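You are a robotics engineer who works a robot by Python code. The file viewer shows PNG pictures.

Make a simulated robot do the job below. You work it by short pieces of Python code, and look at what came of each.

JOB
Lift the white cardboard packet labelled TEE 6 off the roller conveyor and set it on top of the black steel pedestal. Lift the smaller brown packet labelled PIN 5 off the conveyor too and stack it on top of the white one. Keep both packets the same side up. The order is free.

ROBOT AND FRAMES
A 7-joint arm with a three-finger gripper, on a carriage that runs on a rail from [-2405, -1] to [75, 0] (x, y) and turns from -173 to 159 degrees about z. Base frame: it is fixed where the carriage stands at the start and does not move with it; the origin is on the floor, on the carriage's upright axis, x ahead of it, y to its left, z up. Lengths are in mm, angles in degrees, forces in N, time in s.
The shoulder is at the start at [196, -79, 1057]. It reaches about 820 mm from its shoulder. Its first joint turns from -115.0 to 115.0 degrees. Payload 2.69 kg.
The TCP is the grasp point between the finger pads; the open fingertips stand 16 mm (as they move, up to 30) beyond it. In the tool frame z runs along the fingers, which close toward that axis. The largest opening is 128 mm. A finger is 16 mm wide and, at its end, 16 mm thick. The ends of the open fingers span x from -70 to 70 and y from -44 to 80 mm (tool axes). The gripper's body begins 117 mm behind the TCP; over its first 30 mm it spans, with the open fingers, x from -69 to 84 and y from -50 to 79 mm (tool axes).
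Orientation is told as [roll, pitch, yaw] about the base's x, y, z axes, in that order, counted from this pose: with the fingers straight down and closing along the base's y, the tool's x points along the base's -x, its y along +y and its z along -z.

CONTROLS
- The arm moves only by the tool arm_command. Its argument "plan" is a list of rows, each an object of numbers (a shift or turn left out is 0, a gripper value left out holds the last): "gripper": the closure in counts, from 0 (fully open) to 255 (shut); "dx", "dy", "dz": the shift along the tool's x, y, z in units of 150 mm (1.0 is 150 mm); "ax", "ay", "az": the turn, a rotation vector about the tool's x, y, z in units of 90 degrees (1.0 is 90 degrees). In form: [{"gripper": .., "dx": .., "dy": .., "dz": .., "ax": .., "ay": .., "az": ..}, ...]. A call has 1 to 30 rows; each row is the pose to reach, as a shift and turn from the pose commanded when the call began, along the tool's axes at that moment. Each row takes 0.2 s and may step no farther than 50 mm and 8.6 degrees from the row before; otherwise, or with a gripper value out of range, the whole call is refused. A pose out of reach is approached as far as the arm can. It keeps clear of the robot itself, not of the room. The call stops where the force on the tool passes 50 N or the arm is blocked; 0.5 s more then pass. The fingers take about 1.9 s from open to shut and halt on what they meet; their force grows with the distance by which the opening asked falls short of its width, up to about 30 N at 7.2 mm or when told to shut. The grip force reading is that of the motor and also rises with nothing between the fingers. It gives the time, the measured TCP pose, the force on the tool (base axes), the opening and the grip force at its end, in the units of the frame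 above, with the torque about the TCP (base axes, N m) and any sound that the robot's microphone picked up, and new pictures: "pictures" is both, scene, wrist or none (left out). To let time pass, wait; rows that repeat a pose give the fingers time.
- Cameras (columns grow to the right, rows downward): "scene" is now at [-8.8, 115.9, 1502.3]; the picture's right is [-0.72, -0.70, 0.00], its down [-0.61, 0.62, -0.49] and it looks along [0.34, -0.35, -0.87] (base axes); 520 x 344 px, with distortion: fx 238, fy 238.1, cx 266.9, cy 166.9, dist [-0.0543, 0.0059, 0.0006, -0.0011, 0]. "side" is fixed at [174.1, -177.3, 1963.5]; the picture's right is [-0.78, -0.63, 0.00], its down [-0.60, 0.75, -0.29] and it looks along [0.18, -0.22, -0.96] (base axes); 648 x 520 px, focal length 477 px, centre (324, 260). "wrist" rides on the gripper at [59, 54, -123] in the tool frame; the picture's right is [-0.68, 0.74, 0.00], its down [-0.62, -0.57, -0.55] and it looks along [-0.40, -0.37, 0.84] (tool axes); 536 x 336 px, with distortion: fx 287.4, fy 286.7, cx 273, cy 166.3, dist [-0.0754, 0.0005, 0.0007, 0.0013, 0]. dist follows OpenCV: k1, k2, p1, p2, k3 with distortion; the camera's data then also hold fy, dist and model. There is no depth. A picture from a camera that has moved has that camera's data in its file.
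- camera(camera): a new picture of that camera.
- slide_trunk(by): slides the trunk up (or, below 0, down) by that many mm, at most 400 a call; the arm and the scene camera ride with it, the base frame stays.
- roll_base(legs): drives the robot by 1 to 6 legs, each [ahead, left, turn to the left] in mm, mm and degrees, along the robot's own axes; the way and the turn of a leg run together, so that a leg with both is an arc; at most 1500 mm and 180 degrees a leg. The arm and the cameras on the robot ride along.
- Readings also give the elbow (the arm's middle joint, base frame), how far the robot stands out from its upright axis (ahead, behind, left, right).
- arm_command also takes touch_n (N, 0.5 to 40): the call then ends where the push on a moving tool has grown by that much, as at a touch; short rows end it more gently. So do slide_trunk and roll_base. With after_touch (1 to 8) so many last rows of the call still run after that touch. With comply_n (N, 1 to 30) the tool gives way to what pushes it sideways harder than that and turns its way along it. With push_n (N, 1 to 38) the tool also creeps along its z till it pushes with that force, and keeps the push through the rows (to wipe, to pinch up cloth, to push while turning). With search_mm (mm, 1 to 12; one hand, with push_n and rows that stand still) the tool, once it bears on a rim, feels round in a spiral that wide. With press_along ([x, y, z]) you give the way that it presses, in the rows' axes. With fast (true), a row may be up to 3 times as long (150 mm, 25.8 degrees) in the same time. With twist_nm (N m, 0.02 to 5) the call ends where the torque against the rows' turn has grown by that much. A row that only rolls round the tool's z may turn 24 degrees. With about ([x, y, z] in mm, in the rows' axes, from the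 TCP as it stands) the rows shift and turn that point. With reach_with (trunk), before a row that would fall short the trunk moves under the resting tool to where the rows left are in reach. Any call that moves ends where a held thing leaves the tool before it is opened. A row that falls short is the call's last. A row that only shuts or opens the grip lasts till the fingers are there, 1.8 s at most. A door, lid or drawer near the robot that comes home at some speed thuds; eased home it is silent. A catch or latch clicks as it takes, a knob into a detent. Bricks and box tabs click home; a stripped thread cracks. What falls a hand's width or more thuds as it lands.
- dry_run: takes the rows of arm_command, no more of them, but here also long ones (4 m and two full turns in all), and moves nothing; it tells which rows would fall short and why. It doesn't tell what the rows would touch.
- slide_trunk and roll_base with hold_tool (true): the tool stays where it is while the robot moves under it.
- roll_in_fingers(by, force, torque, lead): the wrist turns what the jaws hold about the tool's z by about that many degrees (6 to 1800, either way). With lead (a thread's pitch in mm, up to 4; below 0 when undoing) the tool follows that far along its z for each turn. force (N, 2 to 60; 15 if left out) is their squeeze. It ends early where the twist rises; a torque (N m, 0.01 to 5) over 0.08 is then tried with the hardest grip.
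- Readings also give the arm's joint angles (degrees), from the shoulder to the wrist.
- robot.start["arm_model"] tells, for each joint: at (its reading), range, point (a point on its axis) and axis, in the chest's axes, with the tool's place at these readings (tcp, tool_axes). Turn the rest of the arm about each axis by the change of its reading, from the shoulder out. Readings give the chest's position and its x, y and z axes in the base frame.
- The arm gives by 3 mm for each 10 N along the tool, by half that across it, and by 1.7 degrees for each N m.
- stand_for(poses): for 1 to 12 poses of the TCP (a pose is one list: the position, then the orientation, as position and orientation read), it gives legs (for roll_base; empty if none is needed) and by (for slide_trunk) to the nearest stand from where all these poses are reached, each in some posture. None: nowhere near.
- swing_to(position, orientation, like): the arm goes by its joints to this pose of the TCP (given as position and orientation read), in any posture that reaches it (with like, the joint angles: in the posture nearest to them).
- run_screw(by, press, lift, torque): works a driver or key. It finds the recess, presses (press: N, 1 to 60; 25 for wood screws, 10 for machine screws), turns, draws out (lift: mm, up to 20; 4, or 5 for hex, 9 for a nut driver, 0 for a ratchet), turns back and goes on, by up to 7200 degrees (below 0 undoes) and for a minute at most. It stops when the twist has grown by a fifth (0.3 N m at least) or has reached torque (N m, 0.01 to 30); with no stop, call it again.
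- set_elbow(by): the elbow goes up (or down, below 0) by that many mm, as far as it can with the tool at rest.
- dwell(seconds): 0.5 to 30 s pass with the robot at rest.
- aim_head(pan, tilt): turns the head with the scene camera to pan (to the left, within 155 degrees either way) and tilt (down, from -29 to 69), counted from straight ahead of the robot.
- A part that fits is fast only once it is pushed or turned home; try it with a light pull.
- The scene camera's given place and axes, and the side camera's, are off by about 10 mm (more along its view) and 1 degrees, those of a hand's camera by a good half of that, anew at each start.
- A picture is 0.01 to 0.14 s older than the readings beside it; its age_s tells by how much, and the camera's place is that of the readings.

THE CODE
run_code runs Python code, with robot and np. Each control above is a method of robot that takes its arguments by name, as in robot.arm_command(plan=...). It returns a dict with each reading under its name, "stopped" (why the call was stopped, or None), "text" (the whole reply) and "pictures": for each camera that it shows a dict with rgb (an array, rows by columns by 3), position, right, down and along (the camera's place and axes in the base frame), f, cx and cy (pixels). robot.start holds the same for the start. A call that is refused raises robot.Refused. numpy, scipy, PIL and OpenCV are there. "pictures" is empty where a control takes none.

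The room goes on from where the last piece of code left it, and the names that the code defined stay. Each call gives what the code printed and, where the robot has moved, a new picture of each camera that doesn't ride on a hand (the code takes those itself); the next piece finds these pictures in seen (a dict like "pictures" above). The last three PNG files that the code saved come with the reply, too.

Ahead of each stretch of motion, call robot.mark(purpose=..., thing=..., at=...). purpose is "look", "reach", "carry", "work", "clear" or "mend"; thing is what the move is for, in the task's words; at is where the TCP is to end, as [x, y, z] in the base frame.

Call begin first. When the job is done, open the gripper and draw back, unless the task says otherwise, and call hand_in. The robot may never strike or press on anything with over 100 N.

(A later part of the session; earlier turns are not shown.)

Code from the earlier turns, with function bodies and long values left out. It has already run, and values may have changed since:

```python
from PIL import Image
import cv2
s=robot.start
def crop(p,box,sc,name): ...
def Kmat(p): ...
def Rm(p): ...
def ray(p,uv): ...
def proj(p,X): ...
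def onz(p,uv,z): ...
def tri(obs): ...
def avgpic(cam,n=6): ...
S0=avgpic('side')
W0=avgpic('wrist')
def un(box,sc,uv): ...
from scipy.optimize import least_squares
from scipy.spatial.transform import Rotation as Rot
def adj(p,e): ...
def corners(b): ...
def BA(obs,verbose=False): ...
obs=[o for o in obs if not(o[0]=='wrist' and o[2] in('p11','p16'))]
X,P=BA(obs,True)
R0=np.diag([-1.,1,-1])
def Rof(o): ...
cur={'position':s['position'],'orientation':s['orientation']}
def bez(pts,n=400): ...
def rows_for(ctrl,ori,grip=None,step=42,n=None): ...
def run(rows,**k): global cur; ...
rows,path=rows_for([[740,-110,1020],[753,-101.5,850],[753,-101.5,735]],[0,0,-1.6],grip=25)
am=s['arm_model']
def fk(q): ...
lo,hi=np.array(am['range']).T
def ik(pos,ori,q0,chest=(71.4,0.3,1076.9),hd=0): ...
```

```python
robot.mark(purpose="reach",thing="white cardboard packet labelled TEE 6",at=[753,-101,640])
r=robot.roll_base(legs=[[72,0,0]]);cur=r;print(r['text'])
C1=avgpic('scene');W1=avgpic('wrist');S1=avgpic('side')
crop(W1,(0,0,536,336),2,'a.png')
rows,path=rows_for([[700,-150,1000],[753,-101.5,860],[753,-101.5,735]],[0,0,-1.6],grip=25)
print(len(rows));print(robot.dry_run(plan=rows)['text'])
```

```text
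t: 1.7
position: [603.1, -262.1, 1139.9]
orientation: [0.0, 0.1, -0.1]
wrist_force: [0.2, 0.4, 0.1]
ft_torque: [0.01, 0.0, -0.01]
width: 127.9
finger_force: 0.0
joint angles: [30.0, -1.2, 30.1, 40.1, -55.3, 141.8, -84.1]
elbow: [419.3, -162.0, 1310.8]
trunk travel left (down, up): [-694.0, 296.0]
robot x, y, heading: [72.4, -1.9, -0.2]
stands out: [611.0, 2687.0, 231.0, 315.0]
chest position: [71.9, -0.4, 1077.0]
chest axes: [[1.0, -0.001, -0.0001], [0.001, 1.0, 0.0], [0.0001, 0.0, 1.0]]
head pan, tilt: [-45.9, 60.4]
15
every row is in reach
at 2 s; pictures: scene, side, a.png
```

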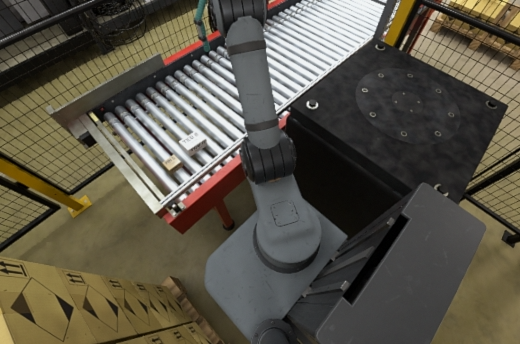

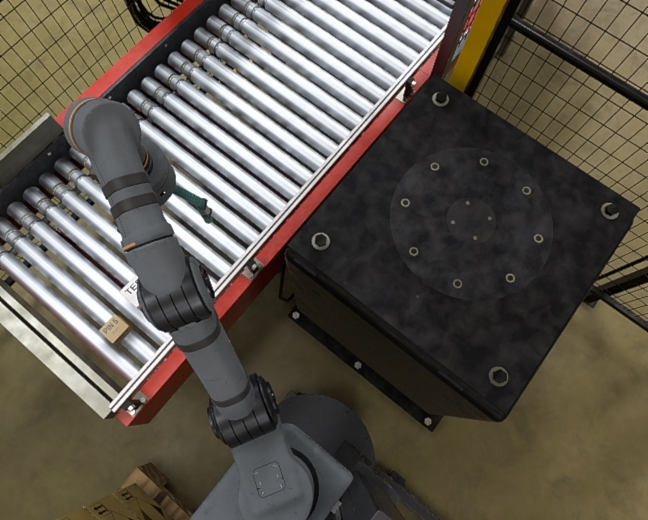

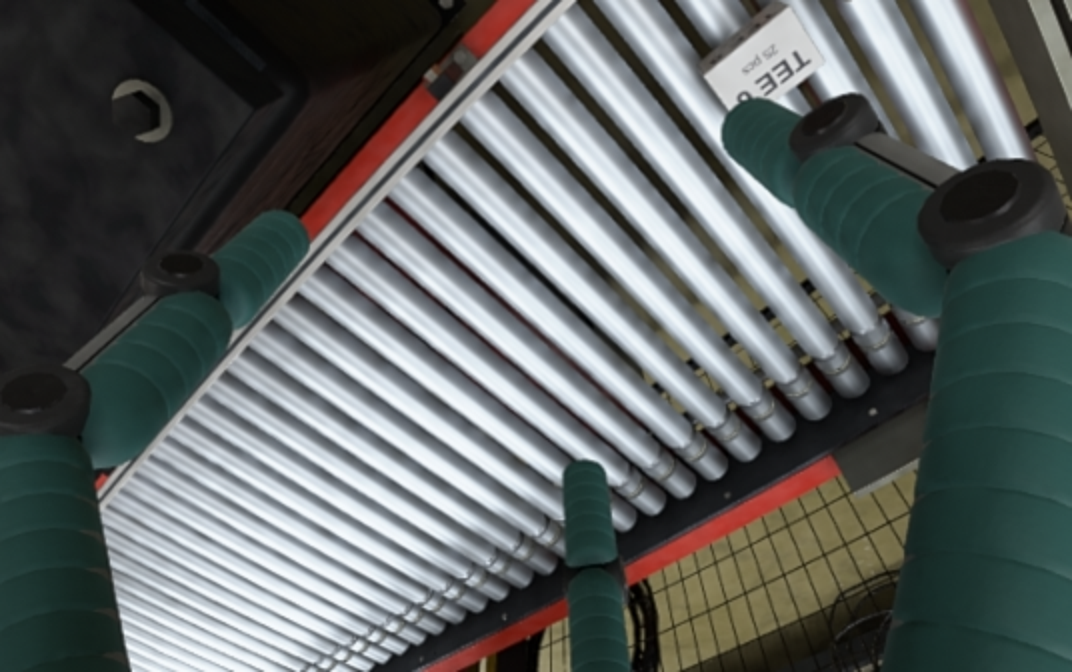

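```python
robot.mark(purpose="reach",thing="white cardboard packet labelled TEE 6",at=[753,-101,640])
r=run(rows)
W2=avgpic('wrist');C2=avgpic('scene')
crop(W2,(0,0,536,336),2,'a.png')
crop(W1,(340,0,430,70),10,'b.png')
print(proj(adj(W2,X[12:18]),corners(X[18:25])))
```

```text
t: 5.4
position: [751.5, -102.9, 734.4]
orientation: [0.1, 0.1, -1.5]
wrist_force: [0.1, 1.1, -1.2]
ft_torque: [-0.01, -0.02, -0.01]
width: 114.8
finger_force: 0.1
joint angles: [9.2, 0.1, 68.0, 66.2, -14.0, 53.5, -22.2]
elbow: [567.9, -72.2, 1152.4]
joints allow a turn about the tool's z of: [210.0, -150.0]
trunk travel left (down, up): [-694.0, 296.0]
robot x, y, heading: [72.5, -1.9, -0.2]
stands out: [754.0, 2687.0, 231.0, 219.0]
chest position: [71.8, -0.4, 1077.0]
chest axes: [[1.0, -0.001, 0.0001], [0.001, 1.0, 0.0], [-0.0001, 0.0, 1.0]]
head pan, tilt: [-45.9, 60.4]
[[349.  102.5]
 [255.2 174.5]
 [193.9 121.5]
 [289.4  29.6]
 [337.8  84.5]
 [257.5 149.4]
 [205.1 101.4]
 [286.7  21.9]]
at 6 s; pictures: scene, side, a.png, b.png
```

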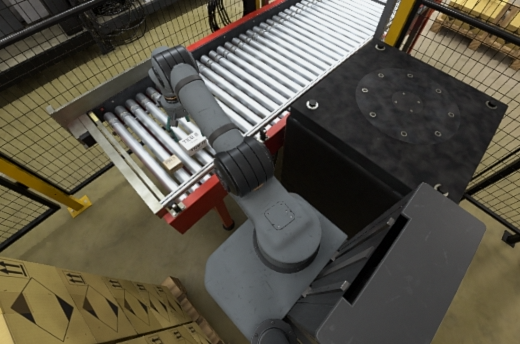

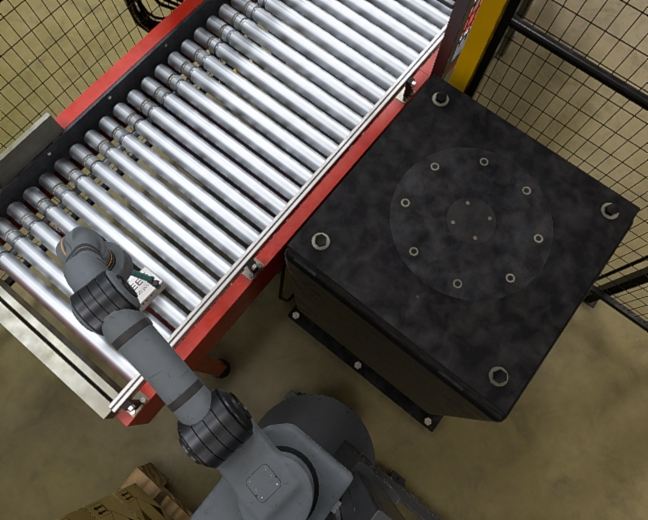

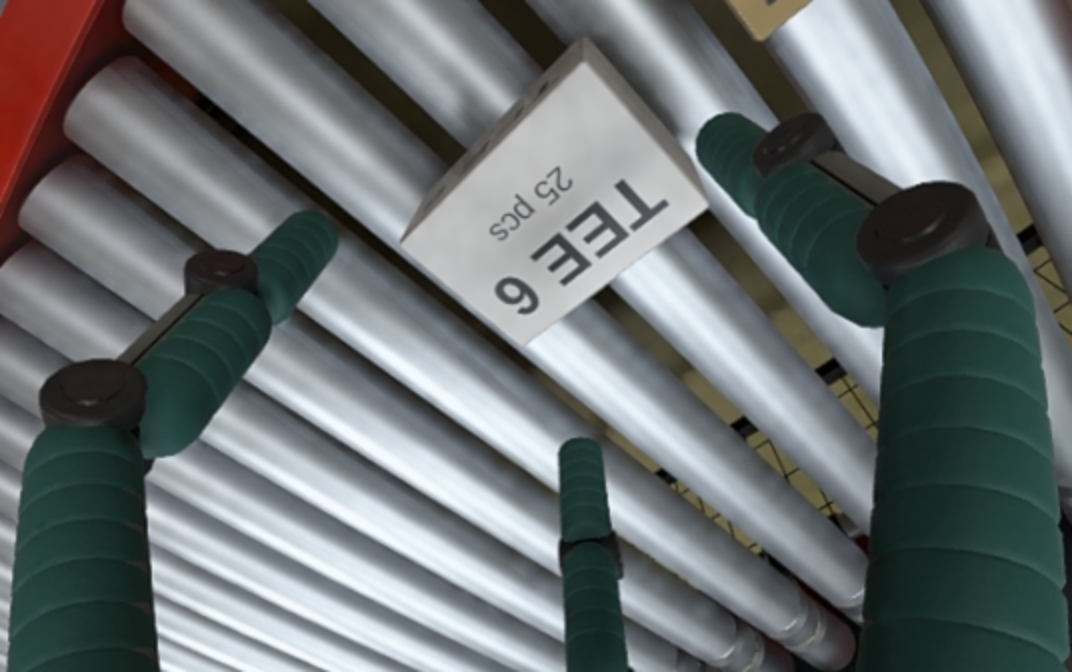

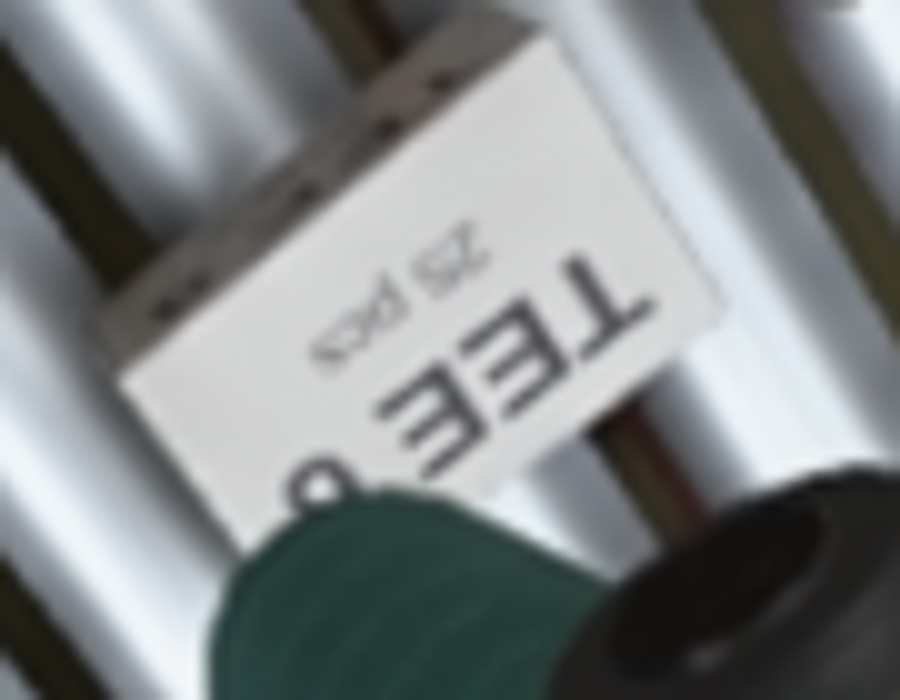

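```python
crop(W2,(185,5,400,190),5,'a.png')
for n,q in dict(w3=(545,33),w0=(730,312),w2=(116,378),w6=(88,322),w7=(478,2)).items(): obs.append(('wrist',W1,n,un((340,0),10,q)))
for n,q in dict(p0=(142,110),p17=(256,108),f1=(432,76)).items(): obs.append(('wrist',W1,n,un((0,0),2,q)))
for n,q in dict(w3=(585,58),w0=(709,205),w2=(401,243),w1=(525,346),w7=(585,36),b1=(758,43)).items(): obs.append(('wrist',W2,n,un((0,0),2,q)))
X,P=BA(obs)
def fing(p,r,tipz,name,e):
    im=cv2.resize(p['rgb'],None,fx=2,fy=2,interpolation=cv2.INTER_CUBIC)
    Rr=r['width']/2+8
    for a in (90,-30,210):
        c=np.array(r['position'])+Rof(r['orientation'])@np.array([Rr*np.cos(np.radians(a)),Rr*np.sin(np.radians(a)),tipz-8])
        u=np.random.randn(1500,3);u/=np.linalg.norm(u,axis=1)[:,None]
        h=cv2.convexHull(((proj(adj(p,e),c+8*u)+0.5)*2).astype(np.int32));cv2.polylines(im,[h],True,(255,255,0),1)
    Image.fromarray(im).save(name)
fing(W0,s,16,'b.png',X[12:18]);fing(W2,cur,20,'c.png',X[12:18])
```

```text
cams [[ 2.2  3.6 -2.2 -0.3 -0.6  0.6]
 [-1.8 -5.6 -5.5 -0.7  0.2  0.6]
 [ 0.1 -0.3  2.7  0.5 -0.5  0.2]]
white [ 758.8 -106.   649.7   -0.4   69.9   97.8   43.8] [3.5 3.4 4.5 0.4 0.7 0.8 2. ]
brown [737.2  22.1 634.7  -1.7  55.4  62.5  29. ] [3.5 3.4 5.2 0.6 0.9 0.8 2.1]
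ped 845.9434005287551 5.262183098428606 cost 72.97565909100513
scene w2 [-1.  -0.3]
wrist b2 [ 1.1 -1.5]
wrist w3 [-0.1 -1.6]
wrist w7 [-1.3  0.1]
wrist w3 [ 1.  -0.4]
wrist w0 [-0.1  1. ]
wrist w2 [ 1.8 -0.5]
wrist w6 [-0.3  1.6]
wrist w7 [-0.1  1.1]
wrist w3 [ 1.7 -0.3]
wrist w0 [ 0.1 -1.1]
wrist w7 [-2.   2.9]
at 6 s; pictures: a.png, b.png, c.png
```

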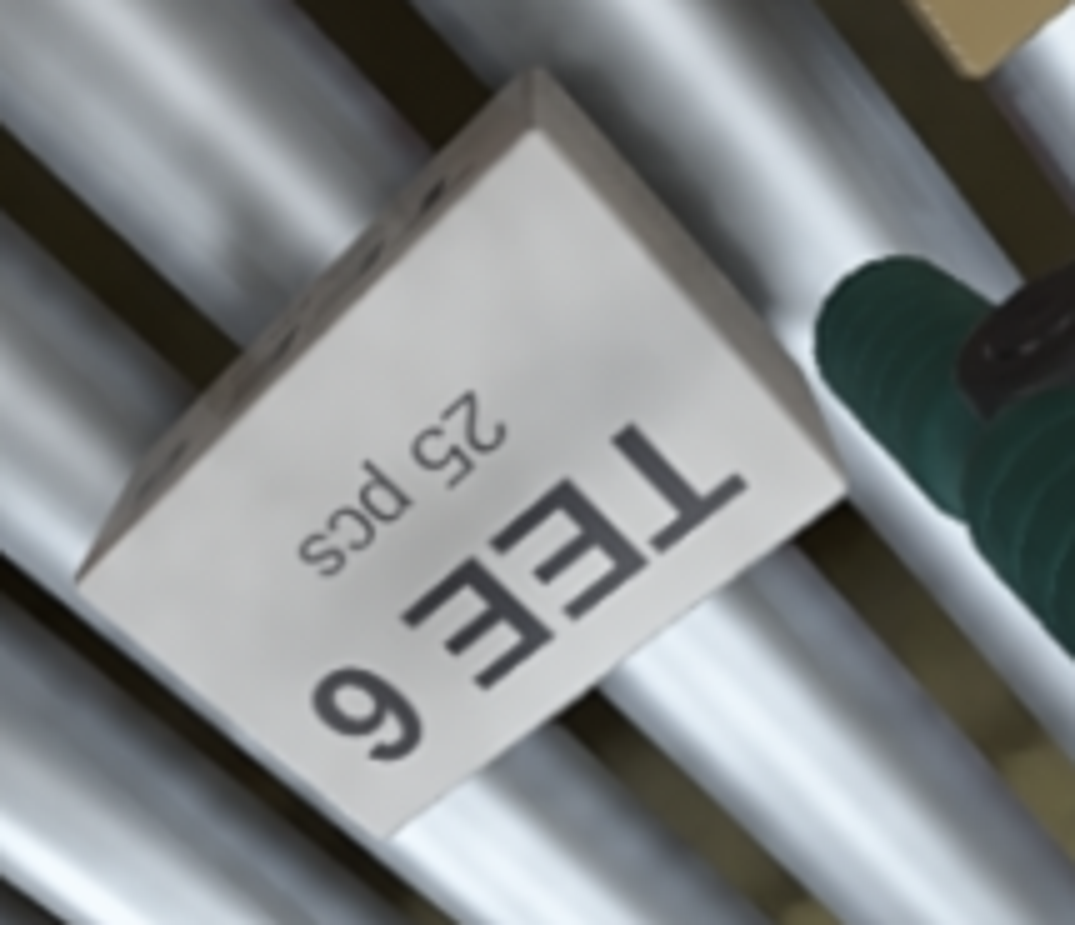

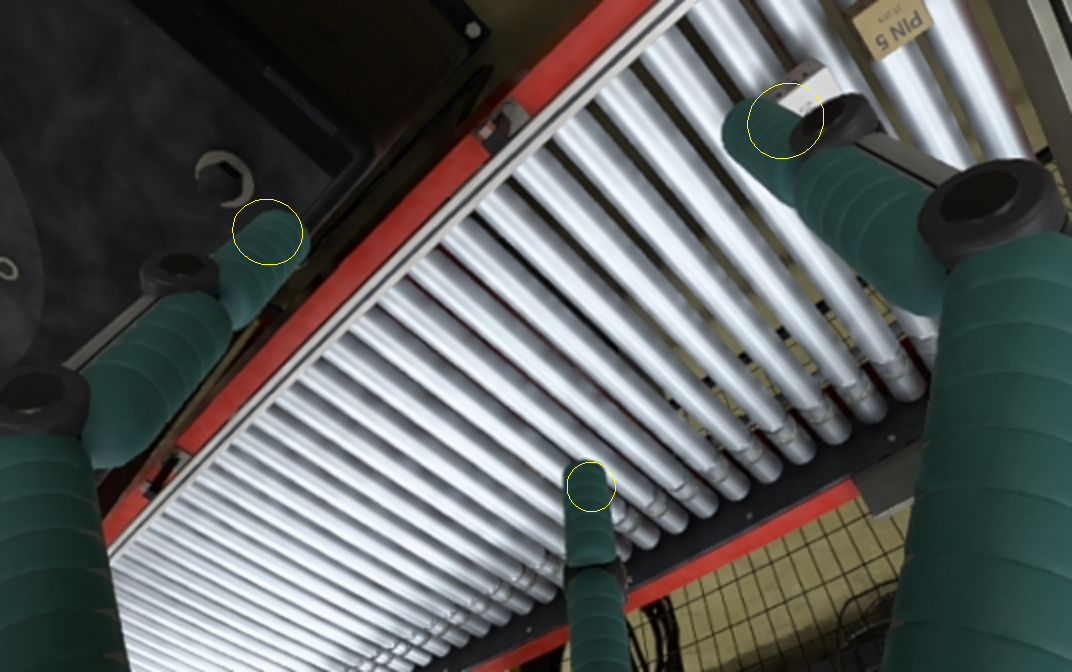

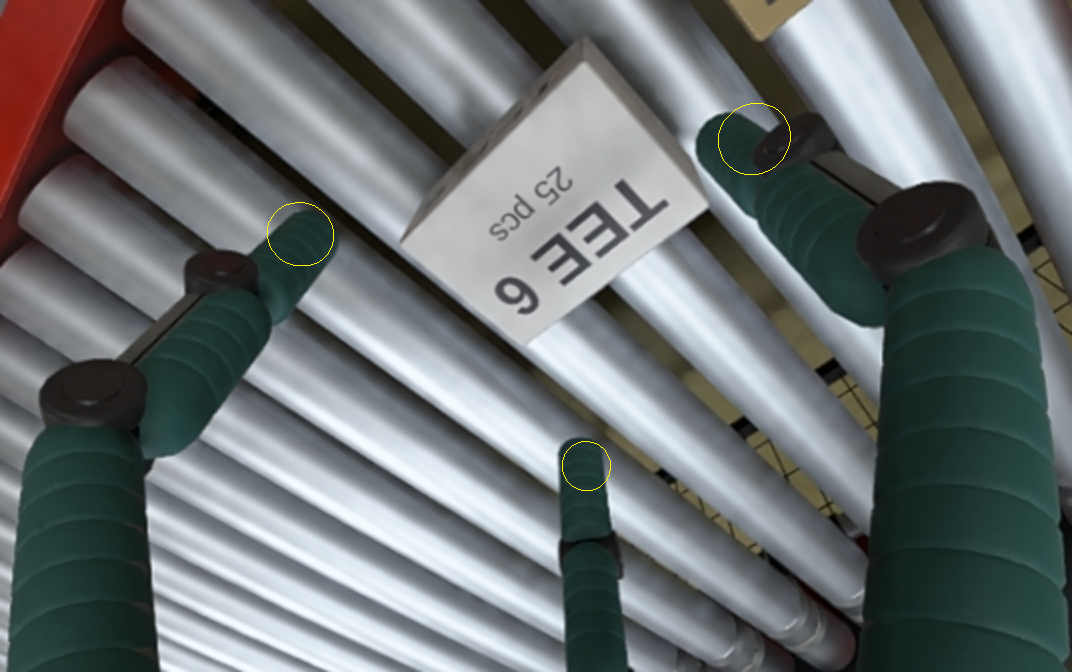

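```python
obs=[o for o in obs if not(o[1] is W2 and o[2][0]=='w')]
wq=dict(w3=(537,128),w0=(851,488),w1=(384,838),w2=(75,583),w7=(535,62))
for n,q in wq.items(): obs.append(('wrist',W2,n,un((185,5),5,q)))
X,P=BA(obs)
for n,q in wq.items(): print(n,onz(adj(W2,X[12:18]),un((185,5),5,q),X[20]),onz(W2,un((185,5),5,q),X[20]))
tgt=[758.5,-100,643]
robot.mark(purpose="reach",thing="white cardboard packet labelled TEE 6",at=tgt)
rows,path=rows_for([[758.5,-100,705],[758.5,-100,680],tgt],[0,0,-0.4],step=22)
rows.append(dict(rows[-1],gripper=102))
r=run(rows)
W3=avgpic('wrist',3);crop(W3,(0,0,536,336),2,'a.png')
```

```text
cams [[ 1.9  3.6 -2.4 -0.3 -0.6  0.7]
 [-1.8 -5.9 -5.3 -0.7  0.2  0.6]
 [ 0.1 -0.4  2.7  0.6 -0.6  0.3]]
white [ 759.  -106.1  650.3   -0.6   69.6   97.9   44.4] [3.5 3.4 4.5 0.3 0.7 0.8 2. ]
brown [737.3  22.  635.3  -1.8  55.2  62.4  29.4] [3.5 3.4 5.3 0.6 0.9 0.8 2.1]
ped 845.9008746839639 5.261758452466369 cost 79.23782246474009
scene w2 [-1.  -0.3]
wrist b2 [ 1.2 -1.5]
wrist w3 [-0.  -1.5]
wrist w7 [-1.3  0.1]
wrist w3 [ 1.2 -0.4]
wrist w0 [-0.1  1.1]
wrist w2 [ 1.8 -0.5]
wrist w6 [-0.4  1.5]
wrist w7 [-0.   1.1]
wrist w3 [ 2.2 -1.4]
wrist w1 [-0.   1.4]
wrist w7 [-1.2  3.8]
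w3 [724.3 -58.5 650.3] [721.4 -57.5 650.3]
w0 [795.1 -57.5 650.3] [792.5 -57.1 650.3]
w1 [ 792.3 -154.3  650.3] [ 788.6 -154.4  650.3]
w2 [ 724.  -155.   650.3] [ 720.  -154.8  650.3]
w7 [718.1 -53.3 650.3] [715.1 -52.2 650.3]
t: 8.7
position: [760.0, -99.9, 644.0]
orientation: [0.0, -0.3, -0.6]
wrist_force: [1.0, 0.8, 2.5]
ft_torque: [0.1, 0.13, -0.01]
width: 82.4
finger_force: 19.9
joint angles: [9.0, 0.0, 85.1, 50.3, -13.6, 51.6, -22.0]
elbow: [572.4, -67.9, 1065.2]
joints allow a turn about the tool's z of: [210.0, -150.0]
trunk travel left (down, up): [-694.0, 296.0]
robot x, y, heading: [72.6, -1.9, -0.2]
stands out: [757.0, 2687.0, 231.0, 218.0]
chest position: [71.7, -0.3, 1077.0]
chest axes: [[1.0, -0.001, 0.0001], [0.001, 1.0, -0.0001], [-0.0001, 0.0001, 1.0]]
head pan, tilt: [-45.9, 60.4]
at 9 s; pictures: scene, side, a.png
```

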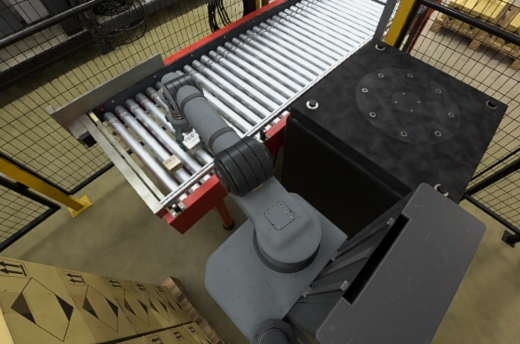

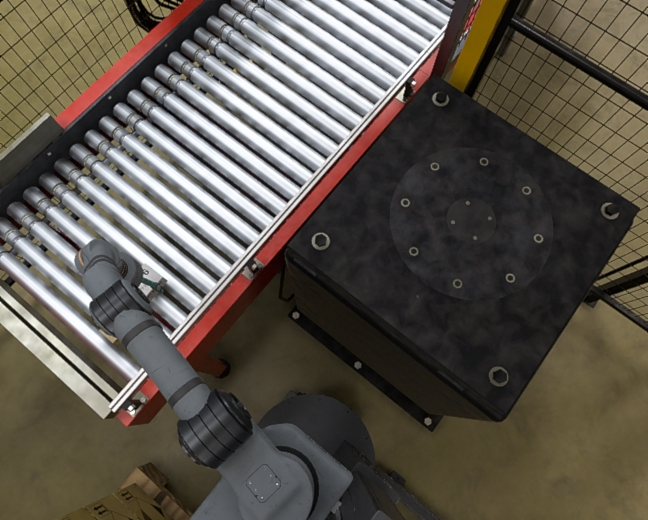

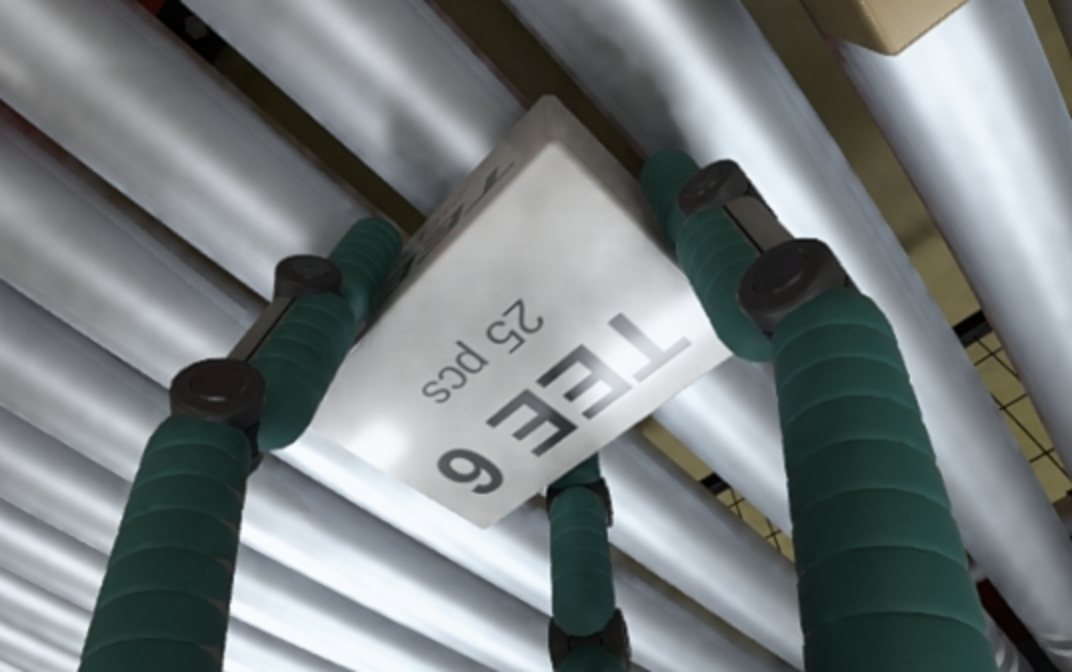

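```python
rows,path=rows_for([[760,-100,900],[740,-120,1010],[420,-410,1010],[305,-520,1030],[305,-520,912]],[0,0,0],step=40)
print(len(rows));print(path);print(robot.dry_run(plan=rows)['text'])
for n,q in dict(w3=(553,140),w1=(485,529)).items(): print(n,onz(adj(W3,X[12:18]),un((0,0),2,q),X[20]),tri([(adj(W3,X[12:18]),un((0,0),2,q)),(adj(W2,X[12:18]),un((185,5),5,wq[n]))]))
for z in (610,605,600,595):print(onz(adj(W3,X[12:18]),un((0,0),2,(549,90)),z))
```

```text
25
[[ 760.   -99.9  653.3]
 [ 759.8 -100.1  675.7]
 [ 758.9 -101.   711.4]
 [ 756.3 -103.4  750.9]
 [ 750.9 -108.4  789.9]
 [ 741.7 -117.   827.5]
 [ 727.7 -129.9  862.3]
 [ 708.9 -147.2  892.6]
 [ 686.3 -167.9  917.7]
 [ 661.2 -191.   937.8]
 [ 634.5 -215.5  953.9]
 [ 606.8 -240.9  966.7]
 [ 578.5 -266.9  976.7]
 [ 549.9 -293.2  984.5]
 [ 521.  -319.7  990.4]
 [ 492.  -346.5  994.6]
 [ 462.8 -373.3  997. ]
 [ 433.7 -400.2  997.6]
 [ 404.6 -427.1  996.1]
 [ 375.7 -453.9  991.6]
 [ 347.4 -480.2  982.6]
 [ 321.8 -504.2  964.5]
 [ 307.9 -517.2  938. ]
 [ 305.2 -519.9  918.6]
 [ 305.  -520.   912. ]]
every row is in reach
w3 [725.1 -66.  650.3] (array([715.7, -56.7, 700.8]), [1.4, 1.4])
w1 [ 799.7 -163.1  650.3] (array([ 784.1, -145.1,  668.1]), [0.3, 0.3])
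[723.5 -65.1 610. ]
[724.2 -65.7 605. ]
[724.9 -66.3 600. ]
[725.7 -66.9 595. ]
at 10 s; pictures: scene, side
```

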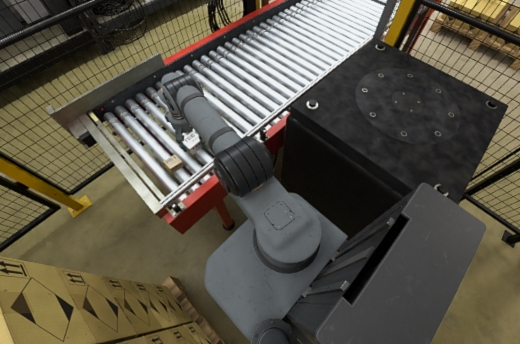

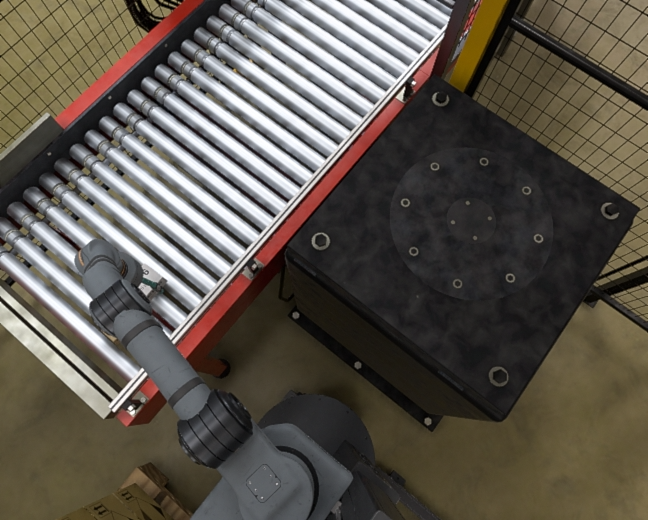

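```python
crop(W3,(130,30,400,280),4,'a.png')
def edgepts(p,a,b,sign=0,n=25,w=4):
    from scipy.ndimage import map_coordinates,gaussian_filter
    g=gaussian_filter(p['rgb'].astype(float),(0.6,0.6,0));a=np.array(a,float);b=np.array(b,float);t=(b-a)/np.linalg.norm(b-a);nn=np.array([-t[1],t[0]]);out=[]
    ss=np.arange(-w,w+.01,0.1)
    for u in np.linspace(0,1,n):
        c=a+(b-a)*u;q=c+ss[:,None]*nn
        v=np.stack([map_coordinates(g[...,k],[q[:,1],q[:,0]],order=3) for k in range(3)],1)
        d=np.linalg.norm(np.gradient(v,axis=0),axis=1);out.append(q[np.argmax(d)])
    return np.array(out)
def ortho(p,z,c,half=70,sc=5):
    q=adj(p,X[12:18]);g=np.arange(-half,half,1/sc)
    yy,xx=np.meshgrid(c[1]-g,c[0]-g)
    uv=proj(q,np.c_[xx.ravel(),yy.ravel(),np.full(xx.size,z)]).astype(np.float32).reshape(len(g),len(g),2)
    return cv2.remap(p['rgb'],uv[...,0],uv[...,1],cv2.INTER_CUBIC)
Image.fromarray(np.hstack([ortho(W2,650.3,(759,-106),sc=4),ortho(W3,650.3,(759,-106),sc=4)])).save('b.png')
```

```text
at 10 s; pictures: a.png, b.png
```

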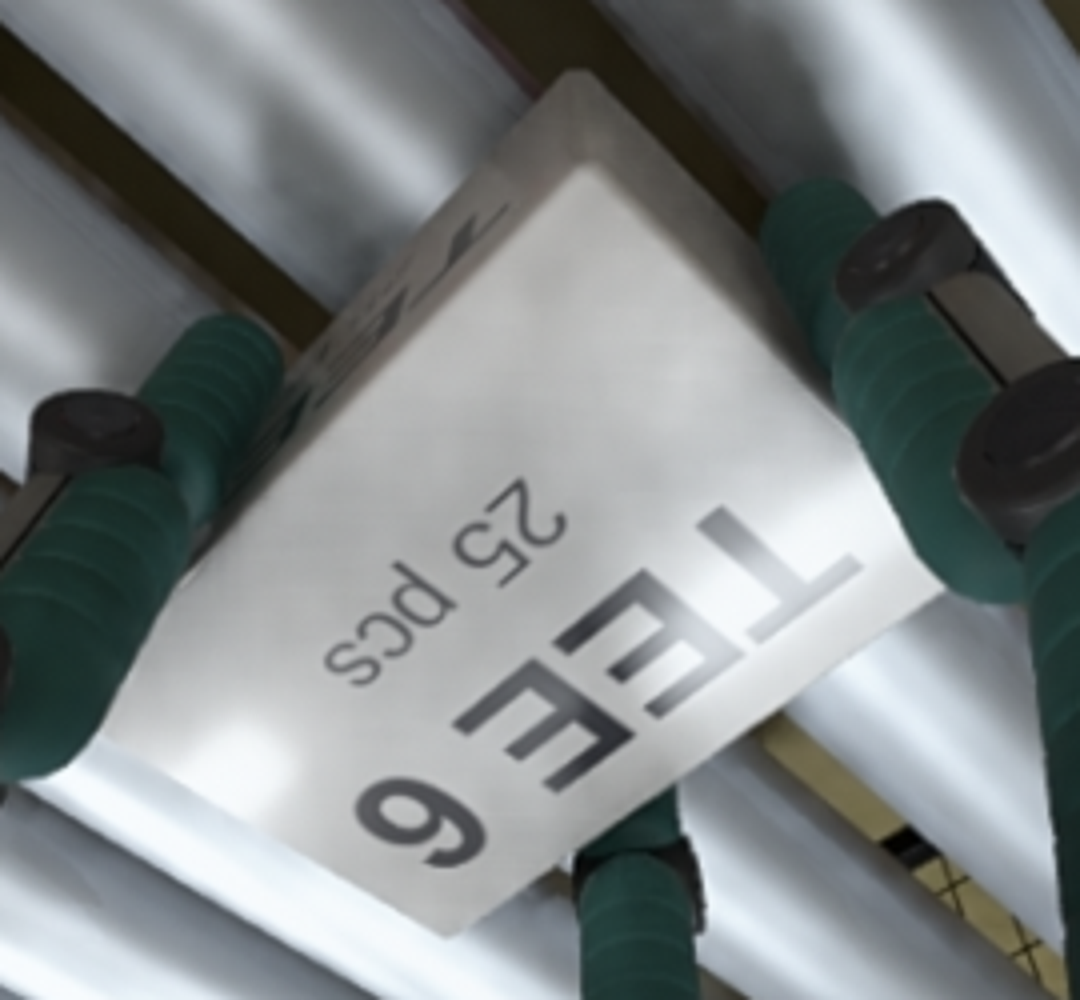

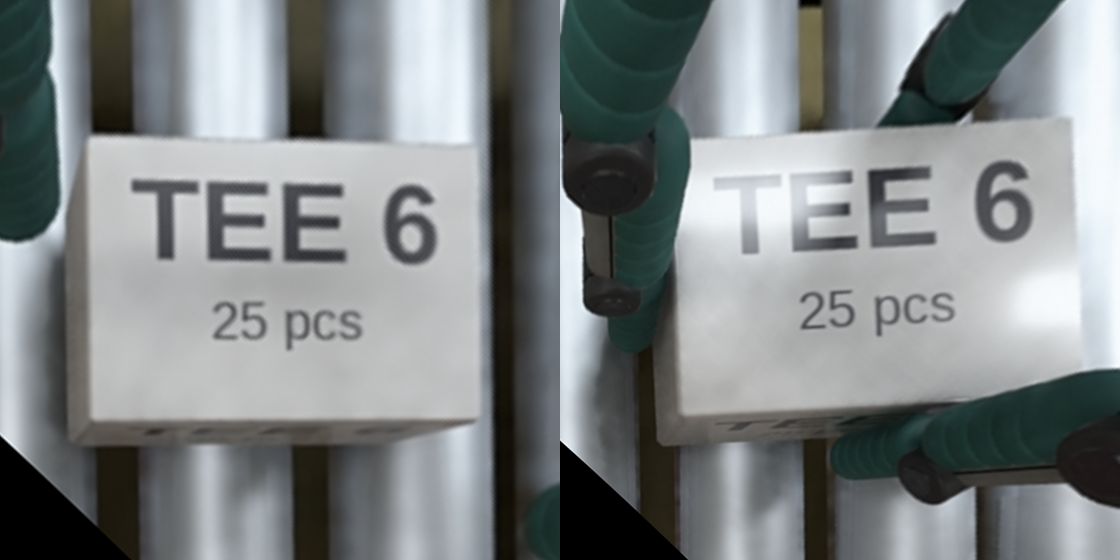

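```python
def corners6(pose,dim):
    R=Rot.from_euler('xyz',pose[3:],degrees=True).as_matrix();lx,ly,h=dim
    return np.array([pose[:3]+R@np.array([sx*lx/2,sy*ly/2,z]) for z in (0,-h) for sx,sy in [(1,1),(1,-1),(-1,-1),(-1,1)]])
def E(p,box,sc,a,b,w=2.0): return edgepts(p,un(box,sc,a),un(box,sc,b),w=w,n=20)
B3=(130,30);B2=(185,5)
ed3={(3,0):E(W3,B3,4,(610,178),(840,420)),(0,1):E(W3,B3,4,(780,708),(480,921)),(1,2):E(W3,B3,4,(430,928),(250,822)),(2,3):E(W3,B3,4,(200,572),(565,180)),
     (7,4):E(W3,B3,4,(600,82),(740,222)),(7,6):E(W3,B3,4,(545,92),(360,290))}
ed2={(3,0):E(W2,B2,5,(555,146),(835,470)),(0,1):E(W2,B2,5,(835,502),(405,828)),(1,2):E(W2,B2,5,(365,825),(90,597),1.2),(2,3):E(W2,B2,5,(95,566),(520,143)),
     (7,4):E(W2,B2,5,(555,82),(790,360)),(7,6):E(W2,B2,5,(515,80),(150,455))}
def draw(p,ed,box,sc,name,cs=None):
    im=cv2.resize(p['rgb'],None,fx=sc,fy=sc,interpolation=cv2.INTER_CUBIC)
    for k,v in ed.items():
        for q in v: cv2.circle(im,tuple(((q+0.5)*sc).astype(int)),2,(255,0,0),-1)
    if cs is not None:
        u=((proj(adj(p,X[12:18]),cs)+0.5)*sc).astype(int)
        for i,j in [(0,1),(1,2),(2,3),(3,0),(4,5),(5,6),(6,7),(7,4),(0,4),(1,5),(2,6),(3,7)]: cv2.line(im,tuple(u[i]),tuple(u[j]),(0,255,0),1)
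    Image.fromarray(im).crop([b*sc for b in box]).save(name)
def edres(q,ed,cs):
    r=[]
    for (i,j),v in ed.items():
        n=np.cross(cs[i]-q['position'],cs[j]-q['position']);n/=np.linalg.norm(n)
        x=cv2.undistortPoints(v[:,None,:].astype(float),Kmat(q),np.array(q.get('dist',np.zeros(5))))[:,0]
        d=np.c_[x,np.ones(len(x))]@Rm(q);r+=list(d@n*q['f'])
    return np.array(r)
def fitbox(p,ed,pose0,dim0,fixdim=False):
    q=adj(p,X[12:18])
    def f(x): return np.r_[edres(q,ed,corners6(x[:6],x[6:])),(x[6:]-dim0)*(np.array([10,10,10]) if fixdim else np.array([0.01,10,0.01]))]
    so=least_squares(f,np.r_[pose0,dim0],loss='soft_l1',f_scale=0.3);print(so.x,np.median(abs(so.fun)).round(2));return so.x
x2=fitbox(W2,ed2,[759,-106,650,0,0,0],np.array([69.6,97.9,44]))
x3=fitbox(W3,ed3,[759,-106,650,0,0,0],np.array([69.6,97.9,44]))
draw(W2,ed2,(185,5,400,190),5,'a.png',corners6(x2[:6],x2[6:]));draw(W3,ed3,(130,30,400,280),4,'b.png',corners6(x3[:6],x3[6:]))
```

```text
[ 757.5 -106.4  655.5    4.3   -0.5    0.8   68.1   97.9   56.4] 0.08
[ 761.1 -113.4  652.4   -0.9   -0.7    2.7   67.6   97.9   57.3] 0.08
at 10 s; pictures: a.png, b.png
```

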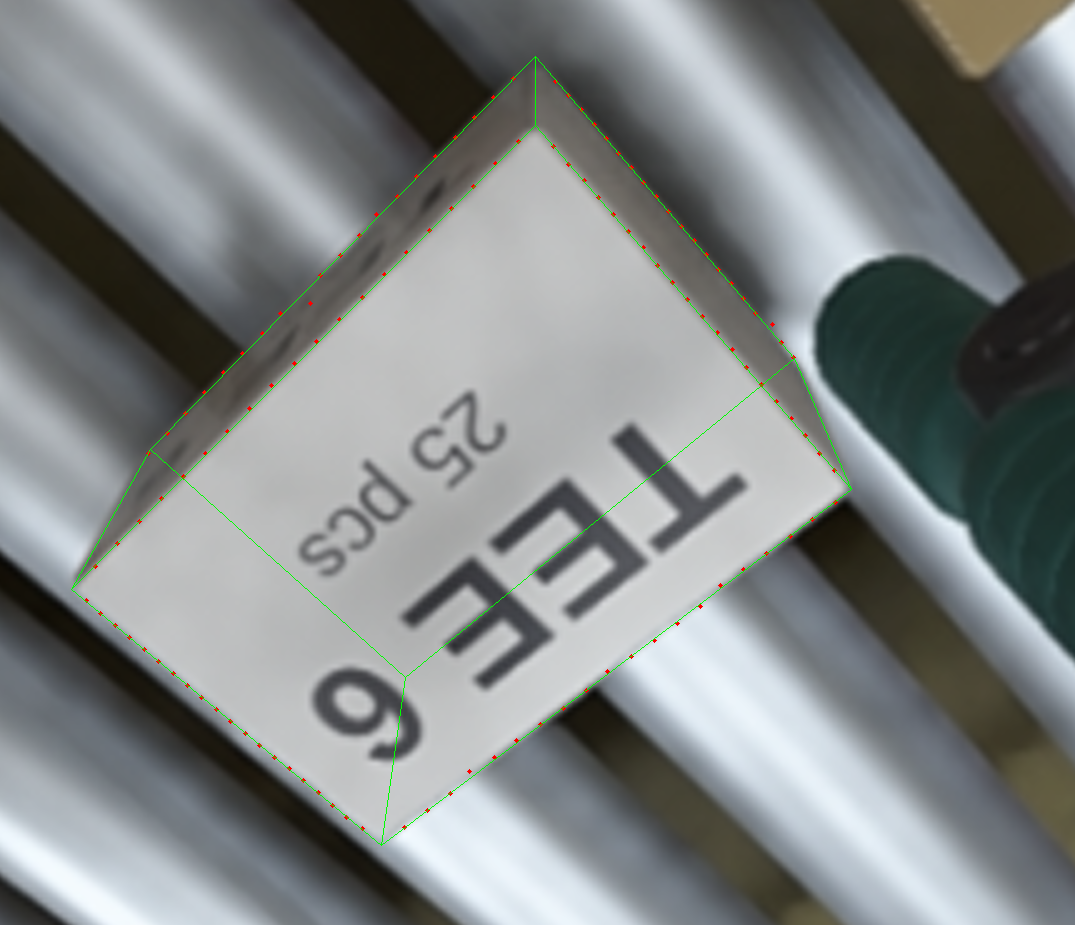

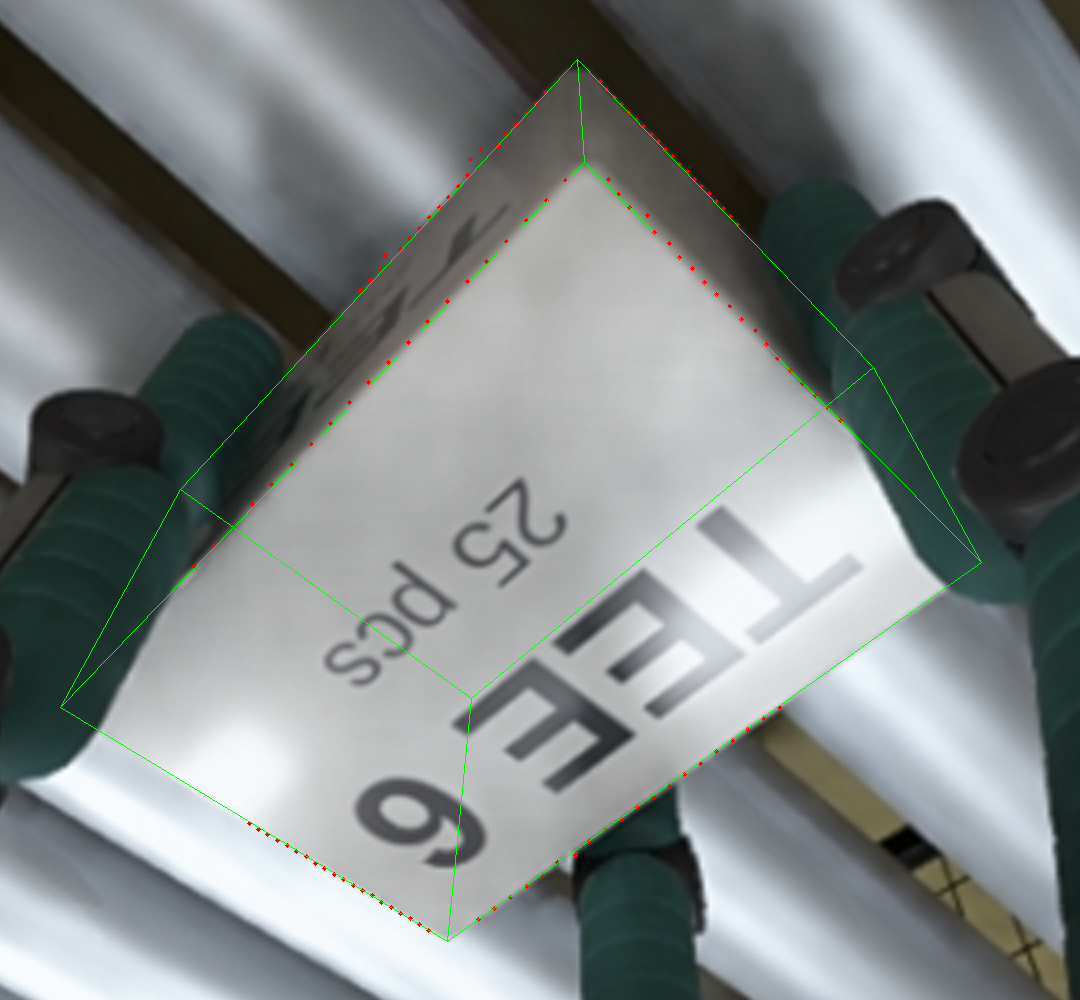

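```python
robot.mark(purpose="carry",thing="white cardboard packet labelled TEE 6",at=[305,-515,892])
rows,path=rows_for([[760,-100,900],[740,-120,1010],[420,-410,1015],[305,-515,1030],[305,-515,918]],[0,0,-3],step=40)
r=run(rows)
W4=avgpic('wrist');C4=avgpic('scene');S4=avgpic('side');crop(W4,(0,0,536,336),2,'a.png')
```

```text
t: 15.2
position: [307.5, -516.1, 919.3]
orientation: [-0.4, 0.1, -2.8]
wrist_force: [0.0, 0.2, -2.5]
ft_torque: [0.0, 0.01, 0.0]
width: 81.8
finger_force: 18.9
joint angles: [59.6, 16.0, 31.4, 93.5, -17.7, 64.2, -90.1]
elbow: [257.8, -308.5, 1303.5]
joints allow a turn about the tool's z of: [280.0, -90.0]
trunk travel left (down, up): [-694.0, 296.0]
robot x, y, heading: [72.5, -1.9, -0.2]
stands out: [307.0, 2687.0, 230.0, 567.0]
chest position: [71.8, -0.5, 1076.9]
chest axes: [[1.0, -0.001, 0.0], [0.001, 1.0, 0.0001], [0.0, -0.0001, 1.0]]
head pan, tilt: [-45.9, 60.4]
at 15 s; pictures: scene, side, a.png
```

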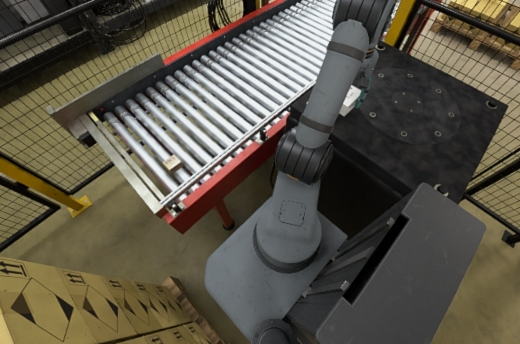

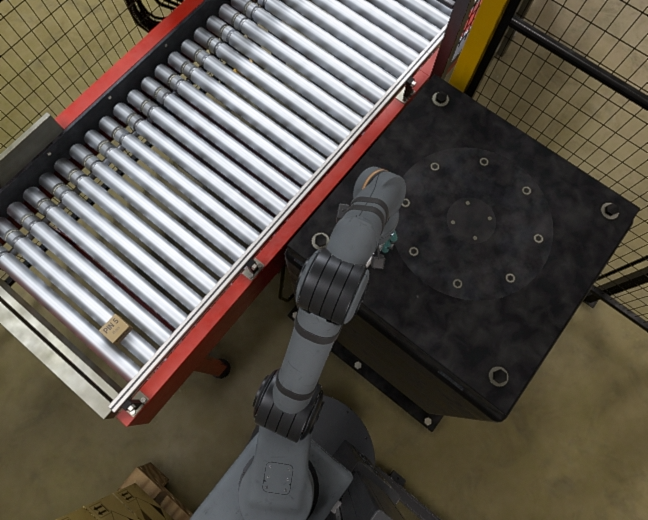

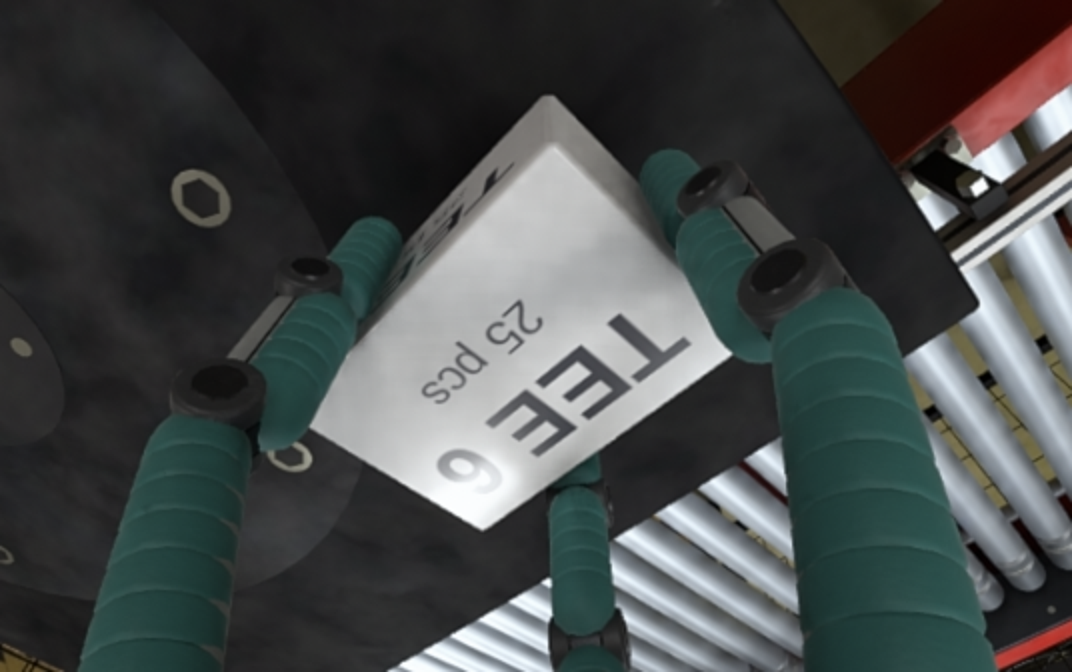

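```python
for n,q in dict(p11=(201,198),p4=(290,456),p15=(21,347),p17=(979,307),f1=(978,186)).items():
    print(n,proj(adj(W4,X[12:18]),P[n])*2+1,q); obs.append(('wrist',W4,n,un((0,0),2,q)))
obs=[o for o in obs if not(o[1] is W2 and o[2][0]=='w')]
obs.append(('wrist',W3,'b1',un((0,0),2,(893,55))))
edobs=[('w',W2,ed2)]
def BA2():
    names=sorted({o[2] for o in obs if o[2][0] in 'pf'})
    x0=np.r_[X[:18],[758,-106,653,4,0,0,68,98,55],[737,22,635,5,0,0,55,62,35],846,np.ravel([P[n] for n in names])]
    ci={'side':0,'scene':6,'wrist':12}
    def pts(x):
        Q={n:x[37+3*i:40+3*i] for i,n in enumerate(names)}
        Q['w']=corners6(x[18:24],x[24:27]);Q['b']=corners6(x[27:33],x[33:36])
        for k in 'wb':
            for i,c in enumerate(Q[k]):Q[f'{k}{i}']=c
        return Q
    def f(x):
        Q=pts(x);r=[];cache={}
        for t,p,n,uv in obs:
            if id(p) not in cache: cache[id(p)]=adj(p,x[ci[t]:ci[t]+6])
            r+=list((proj(cache[id(p)],Q[n])[0]-uv)/0.5)
        for k,p,ed in edobs: r+=list(edres(adj(p,x[12:18]),ed,Q[k])/1.0)
        r+=list(x[:18]/np.array([6,6,10,.6,.6,.6]*2+[3.5,3.5,5,.35,.35,.35]))
        r+=[(Q[n][2]-x[36])/2 for n in names if n[0]=='p']
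        r+=[x[22]/0.5,x[31]/0.5]
        return np.array(r)
    so=least_squares(f,x0,loss='soft_l1',f_scale=2);x=so.x;sd=np.sqrt(np.diag(np.linalg.inv(so.jac.T@so.jac)))
    print(x[:18].reshape(3,6));print('w',x[18:27],sd[18:27]);print('b',x[27:36],sd[27:36]);print('ped',x[36],sd[36],so.cost)
    for o,e in zip(obs,so.fun[:2*len(obs)].reshape(-1,2)*.5):
        if np.linalg.norm(e)>1.2:print(o[0],o[2],e)
    return x,pts(x)
X,P=BA2()
print({k:P[k] for k in('p0','p4','p11','p16','p17')})
ed4={k:edgepts(W4,v[0],v[-1],w=2,n=20) for k,v in ed3.items()}
x4=fitbox(W4,ed4,[307,-528,928,0,0,0],X[24:27]);print(corners6(x4[:6],x4[6:]))
for q in [(170,25),(280,165),(345,505),(250,588)]: print(onz(adj(W4,X[12:18]),un((0,0),2,q),X[36]))
```

```text
p11 [[200.9 218.5]] (201, 198)
p4 [[291.1 466.9]] (290, 456)
p15 [[ 24.1 362.7]] (21, 347)
p17 [[978.5 321.5]] (979, 307)
f1 [[978.5 198. ]] (978, 186)
[[ 5.6  0.2 -0.3  0.4 -0.5 -0.1]
 [-4.9 -4.6 -8.5 -0.4  0.2 -0.4]
 [-2.5 -3.2  0.6 -0.1 -0.8 -0.4]]
w [ 750.5 -101.9  660.2    6.1    0.3    0.5   66.6   95.9   47.1] [3.5 3.4 4.2 0.3 0.3 0.2 0.5 0.6 1.6]
b [727.1  24.5 652.9   7.3  -0.3  -0.7  52.5  60.1  33.2] [3.7 3.5 4.8 1.7 0.5 0.8 1.  0.8 2.4]
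ped 841.4809446173957 4.319572711962015 79.70364543806659
wrist b2 [ 0.8 -0.9]
wrist w0 [-0.7  1. ]
wrist b1 [ 2.5 -5.9]
wrist b1 [-0.7  2.4]
{'p0': array([ 403.7, -472.6,  843.3]), 'p4': array([ 302.3, -690.2,  840.3]), 'p11': array([ 208.6, -596.5,  842. ]), 'p16': array([ 135.2, -509.9,  841.8]), 'p17': array([ 462.2, -413.2,  840.7])}
[ 303.4 -526.3  929.1   -0.2    0.1    0.1   66.    95.9   56.3] 0.06
[[ 336.3 -478.3  928.9]
 [ 336.5 -574.2  929.3]
 [ 270.5 -574.3  929.4]
 [ 270.3 -478.4  929. ]
 [ 336.2 -478.5  872.6]
 [ 336.4 -574.4  873. ]
 [ 270.5 -574.5  873.1]
 [ 270.3 -478.6  872.7]]
[ 172.2 -550.7  841.5]
[ 223.8 -565.6  841.5]
[ 341.2 -700.7  841.5]
[ 342.3 -810.2  841.5]
at 15 s; pictures: none, as the robot has not moved
```

```python
def down_rows(ds,dxy=(0,0),nxy=3):
    Ra=Rof(cur['orientation']);rows=[]
    for i,d in enumerate(np.cumsum(ds)):
        a=min(1,(i+1)/nxy);v=Ra.T@np.array([dxy[0]*a,dxy[1]*a,-d])/150;rows.append(dict(dx=float(v[0]),dy=float(v[1]),dz=float(v[2])))
    return rows
robot.mark(purpose="carry",thing="white cardboard packet labelled TEE 6",at=[307,-516,887])
r=run(down_rows([5]*4+[3]+[2]*14),touch_n=2.5)
W5=avgpic('wrist',3);crop(W5,(0,0,536,336),2,'a.png')
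```

```text
t: 18.4
position: [307.3, -515.0, 885.5]
orientation: [-0.3, 0.2, -2.8]
wrist_force: [-0.5, -0.6, -1.2]
ft_torque: [0.03, -0.01, -0.01]
width: 81.8
finger_force: 18.7
joint angles: [58.7, 17.2, 34.6, 96.7, -15.4, 56.5, -88.1]
elbow: [261.2, -320.5, 1292.1]
joints allow a turn about the tool's z of: [280.0, -90.0]
trunk travel left (down, up): [-694.0, 296.0]
robot x, y, heading: [72.6, -1.9, -0.2]
stands out: [306.0, 2687.0, 230.0, 566.0]
chest position: [71.9, -0.6, 1076.9]
chest axes: [[1.0, -0.001, 0.0], [0.001, 1.0, 0.0002], [0.0, -0.0002, 1.0]]
head pan, tilt: [-45.9, 60.4]
stopped in row 12: the force on the tool changed by as much as was asked; the commanded pose now lies on the row's line, as far along as the tool got
at 18 s; pictures: scene, side, a.png
```

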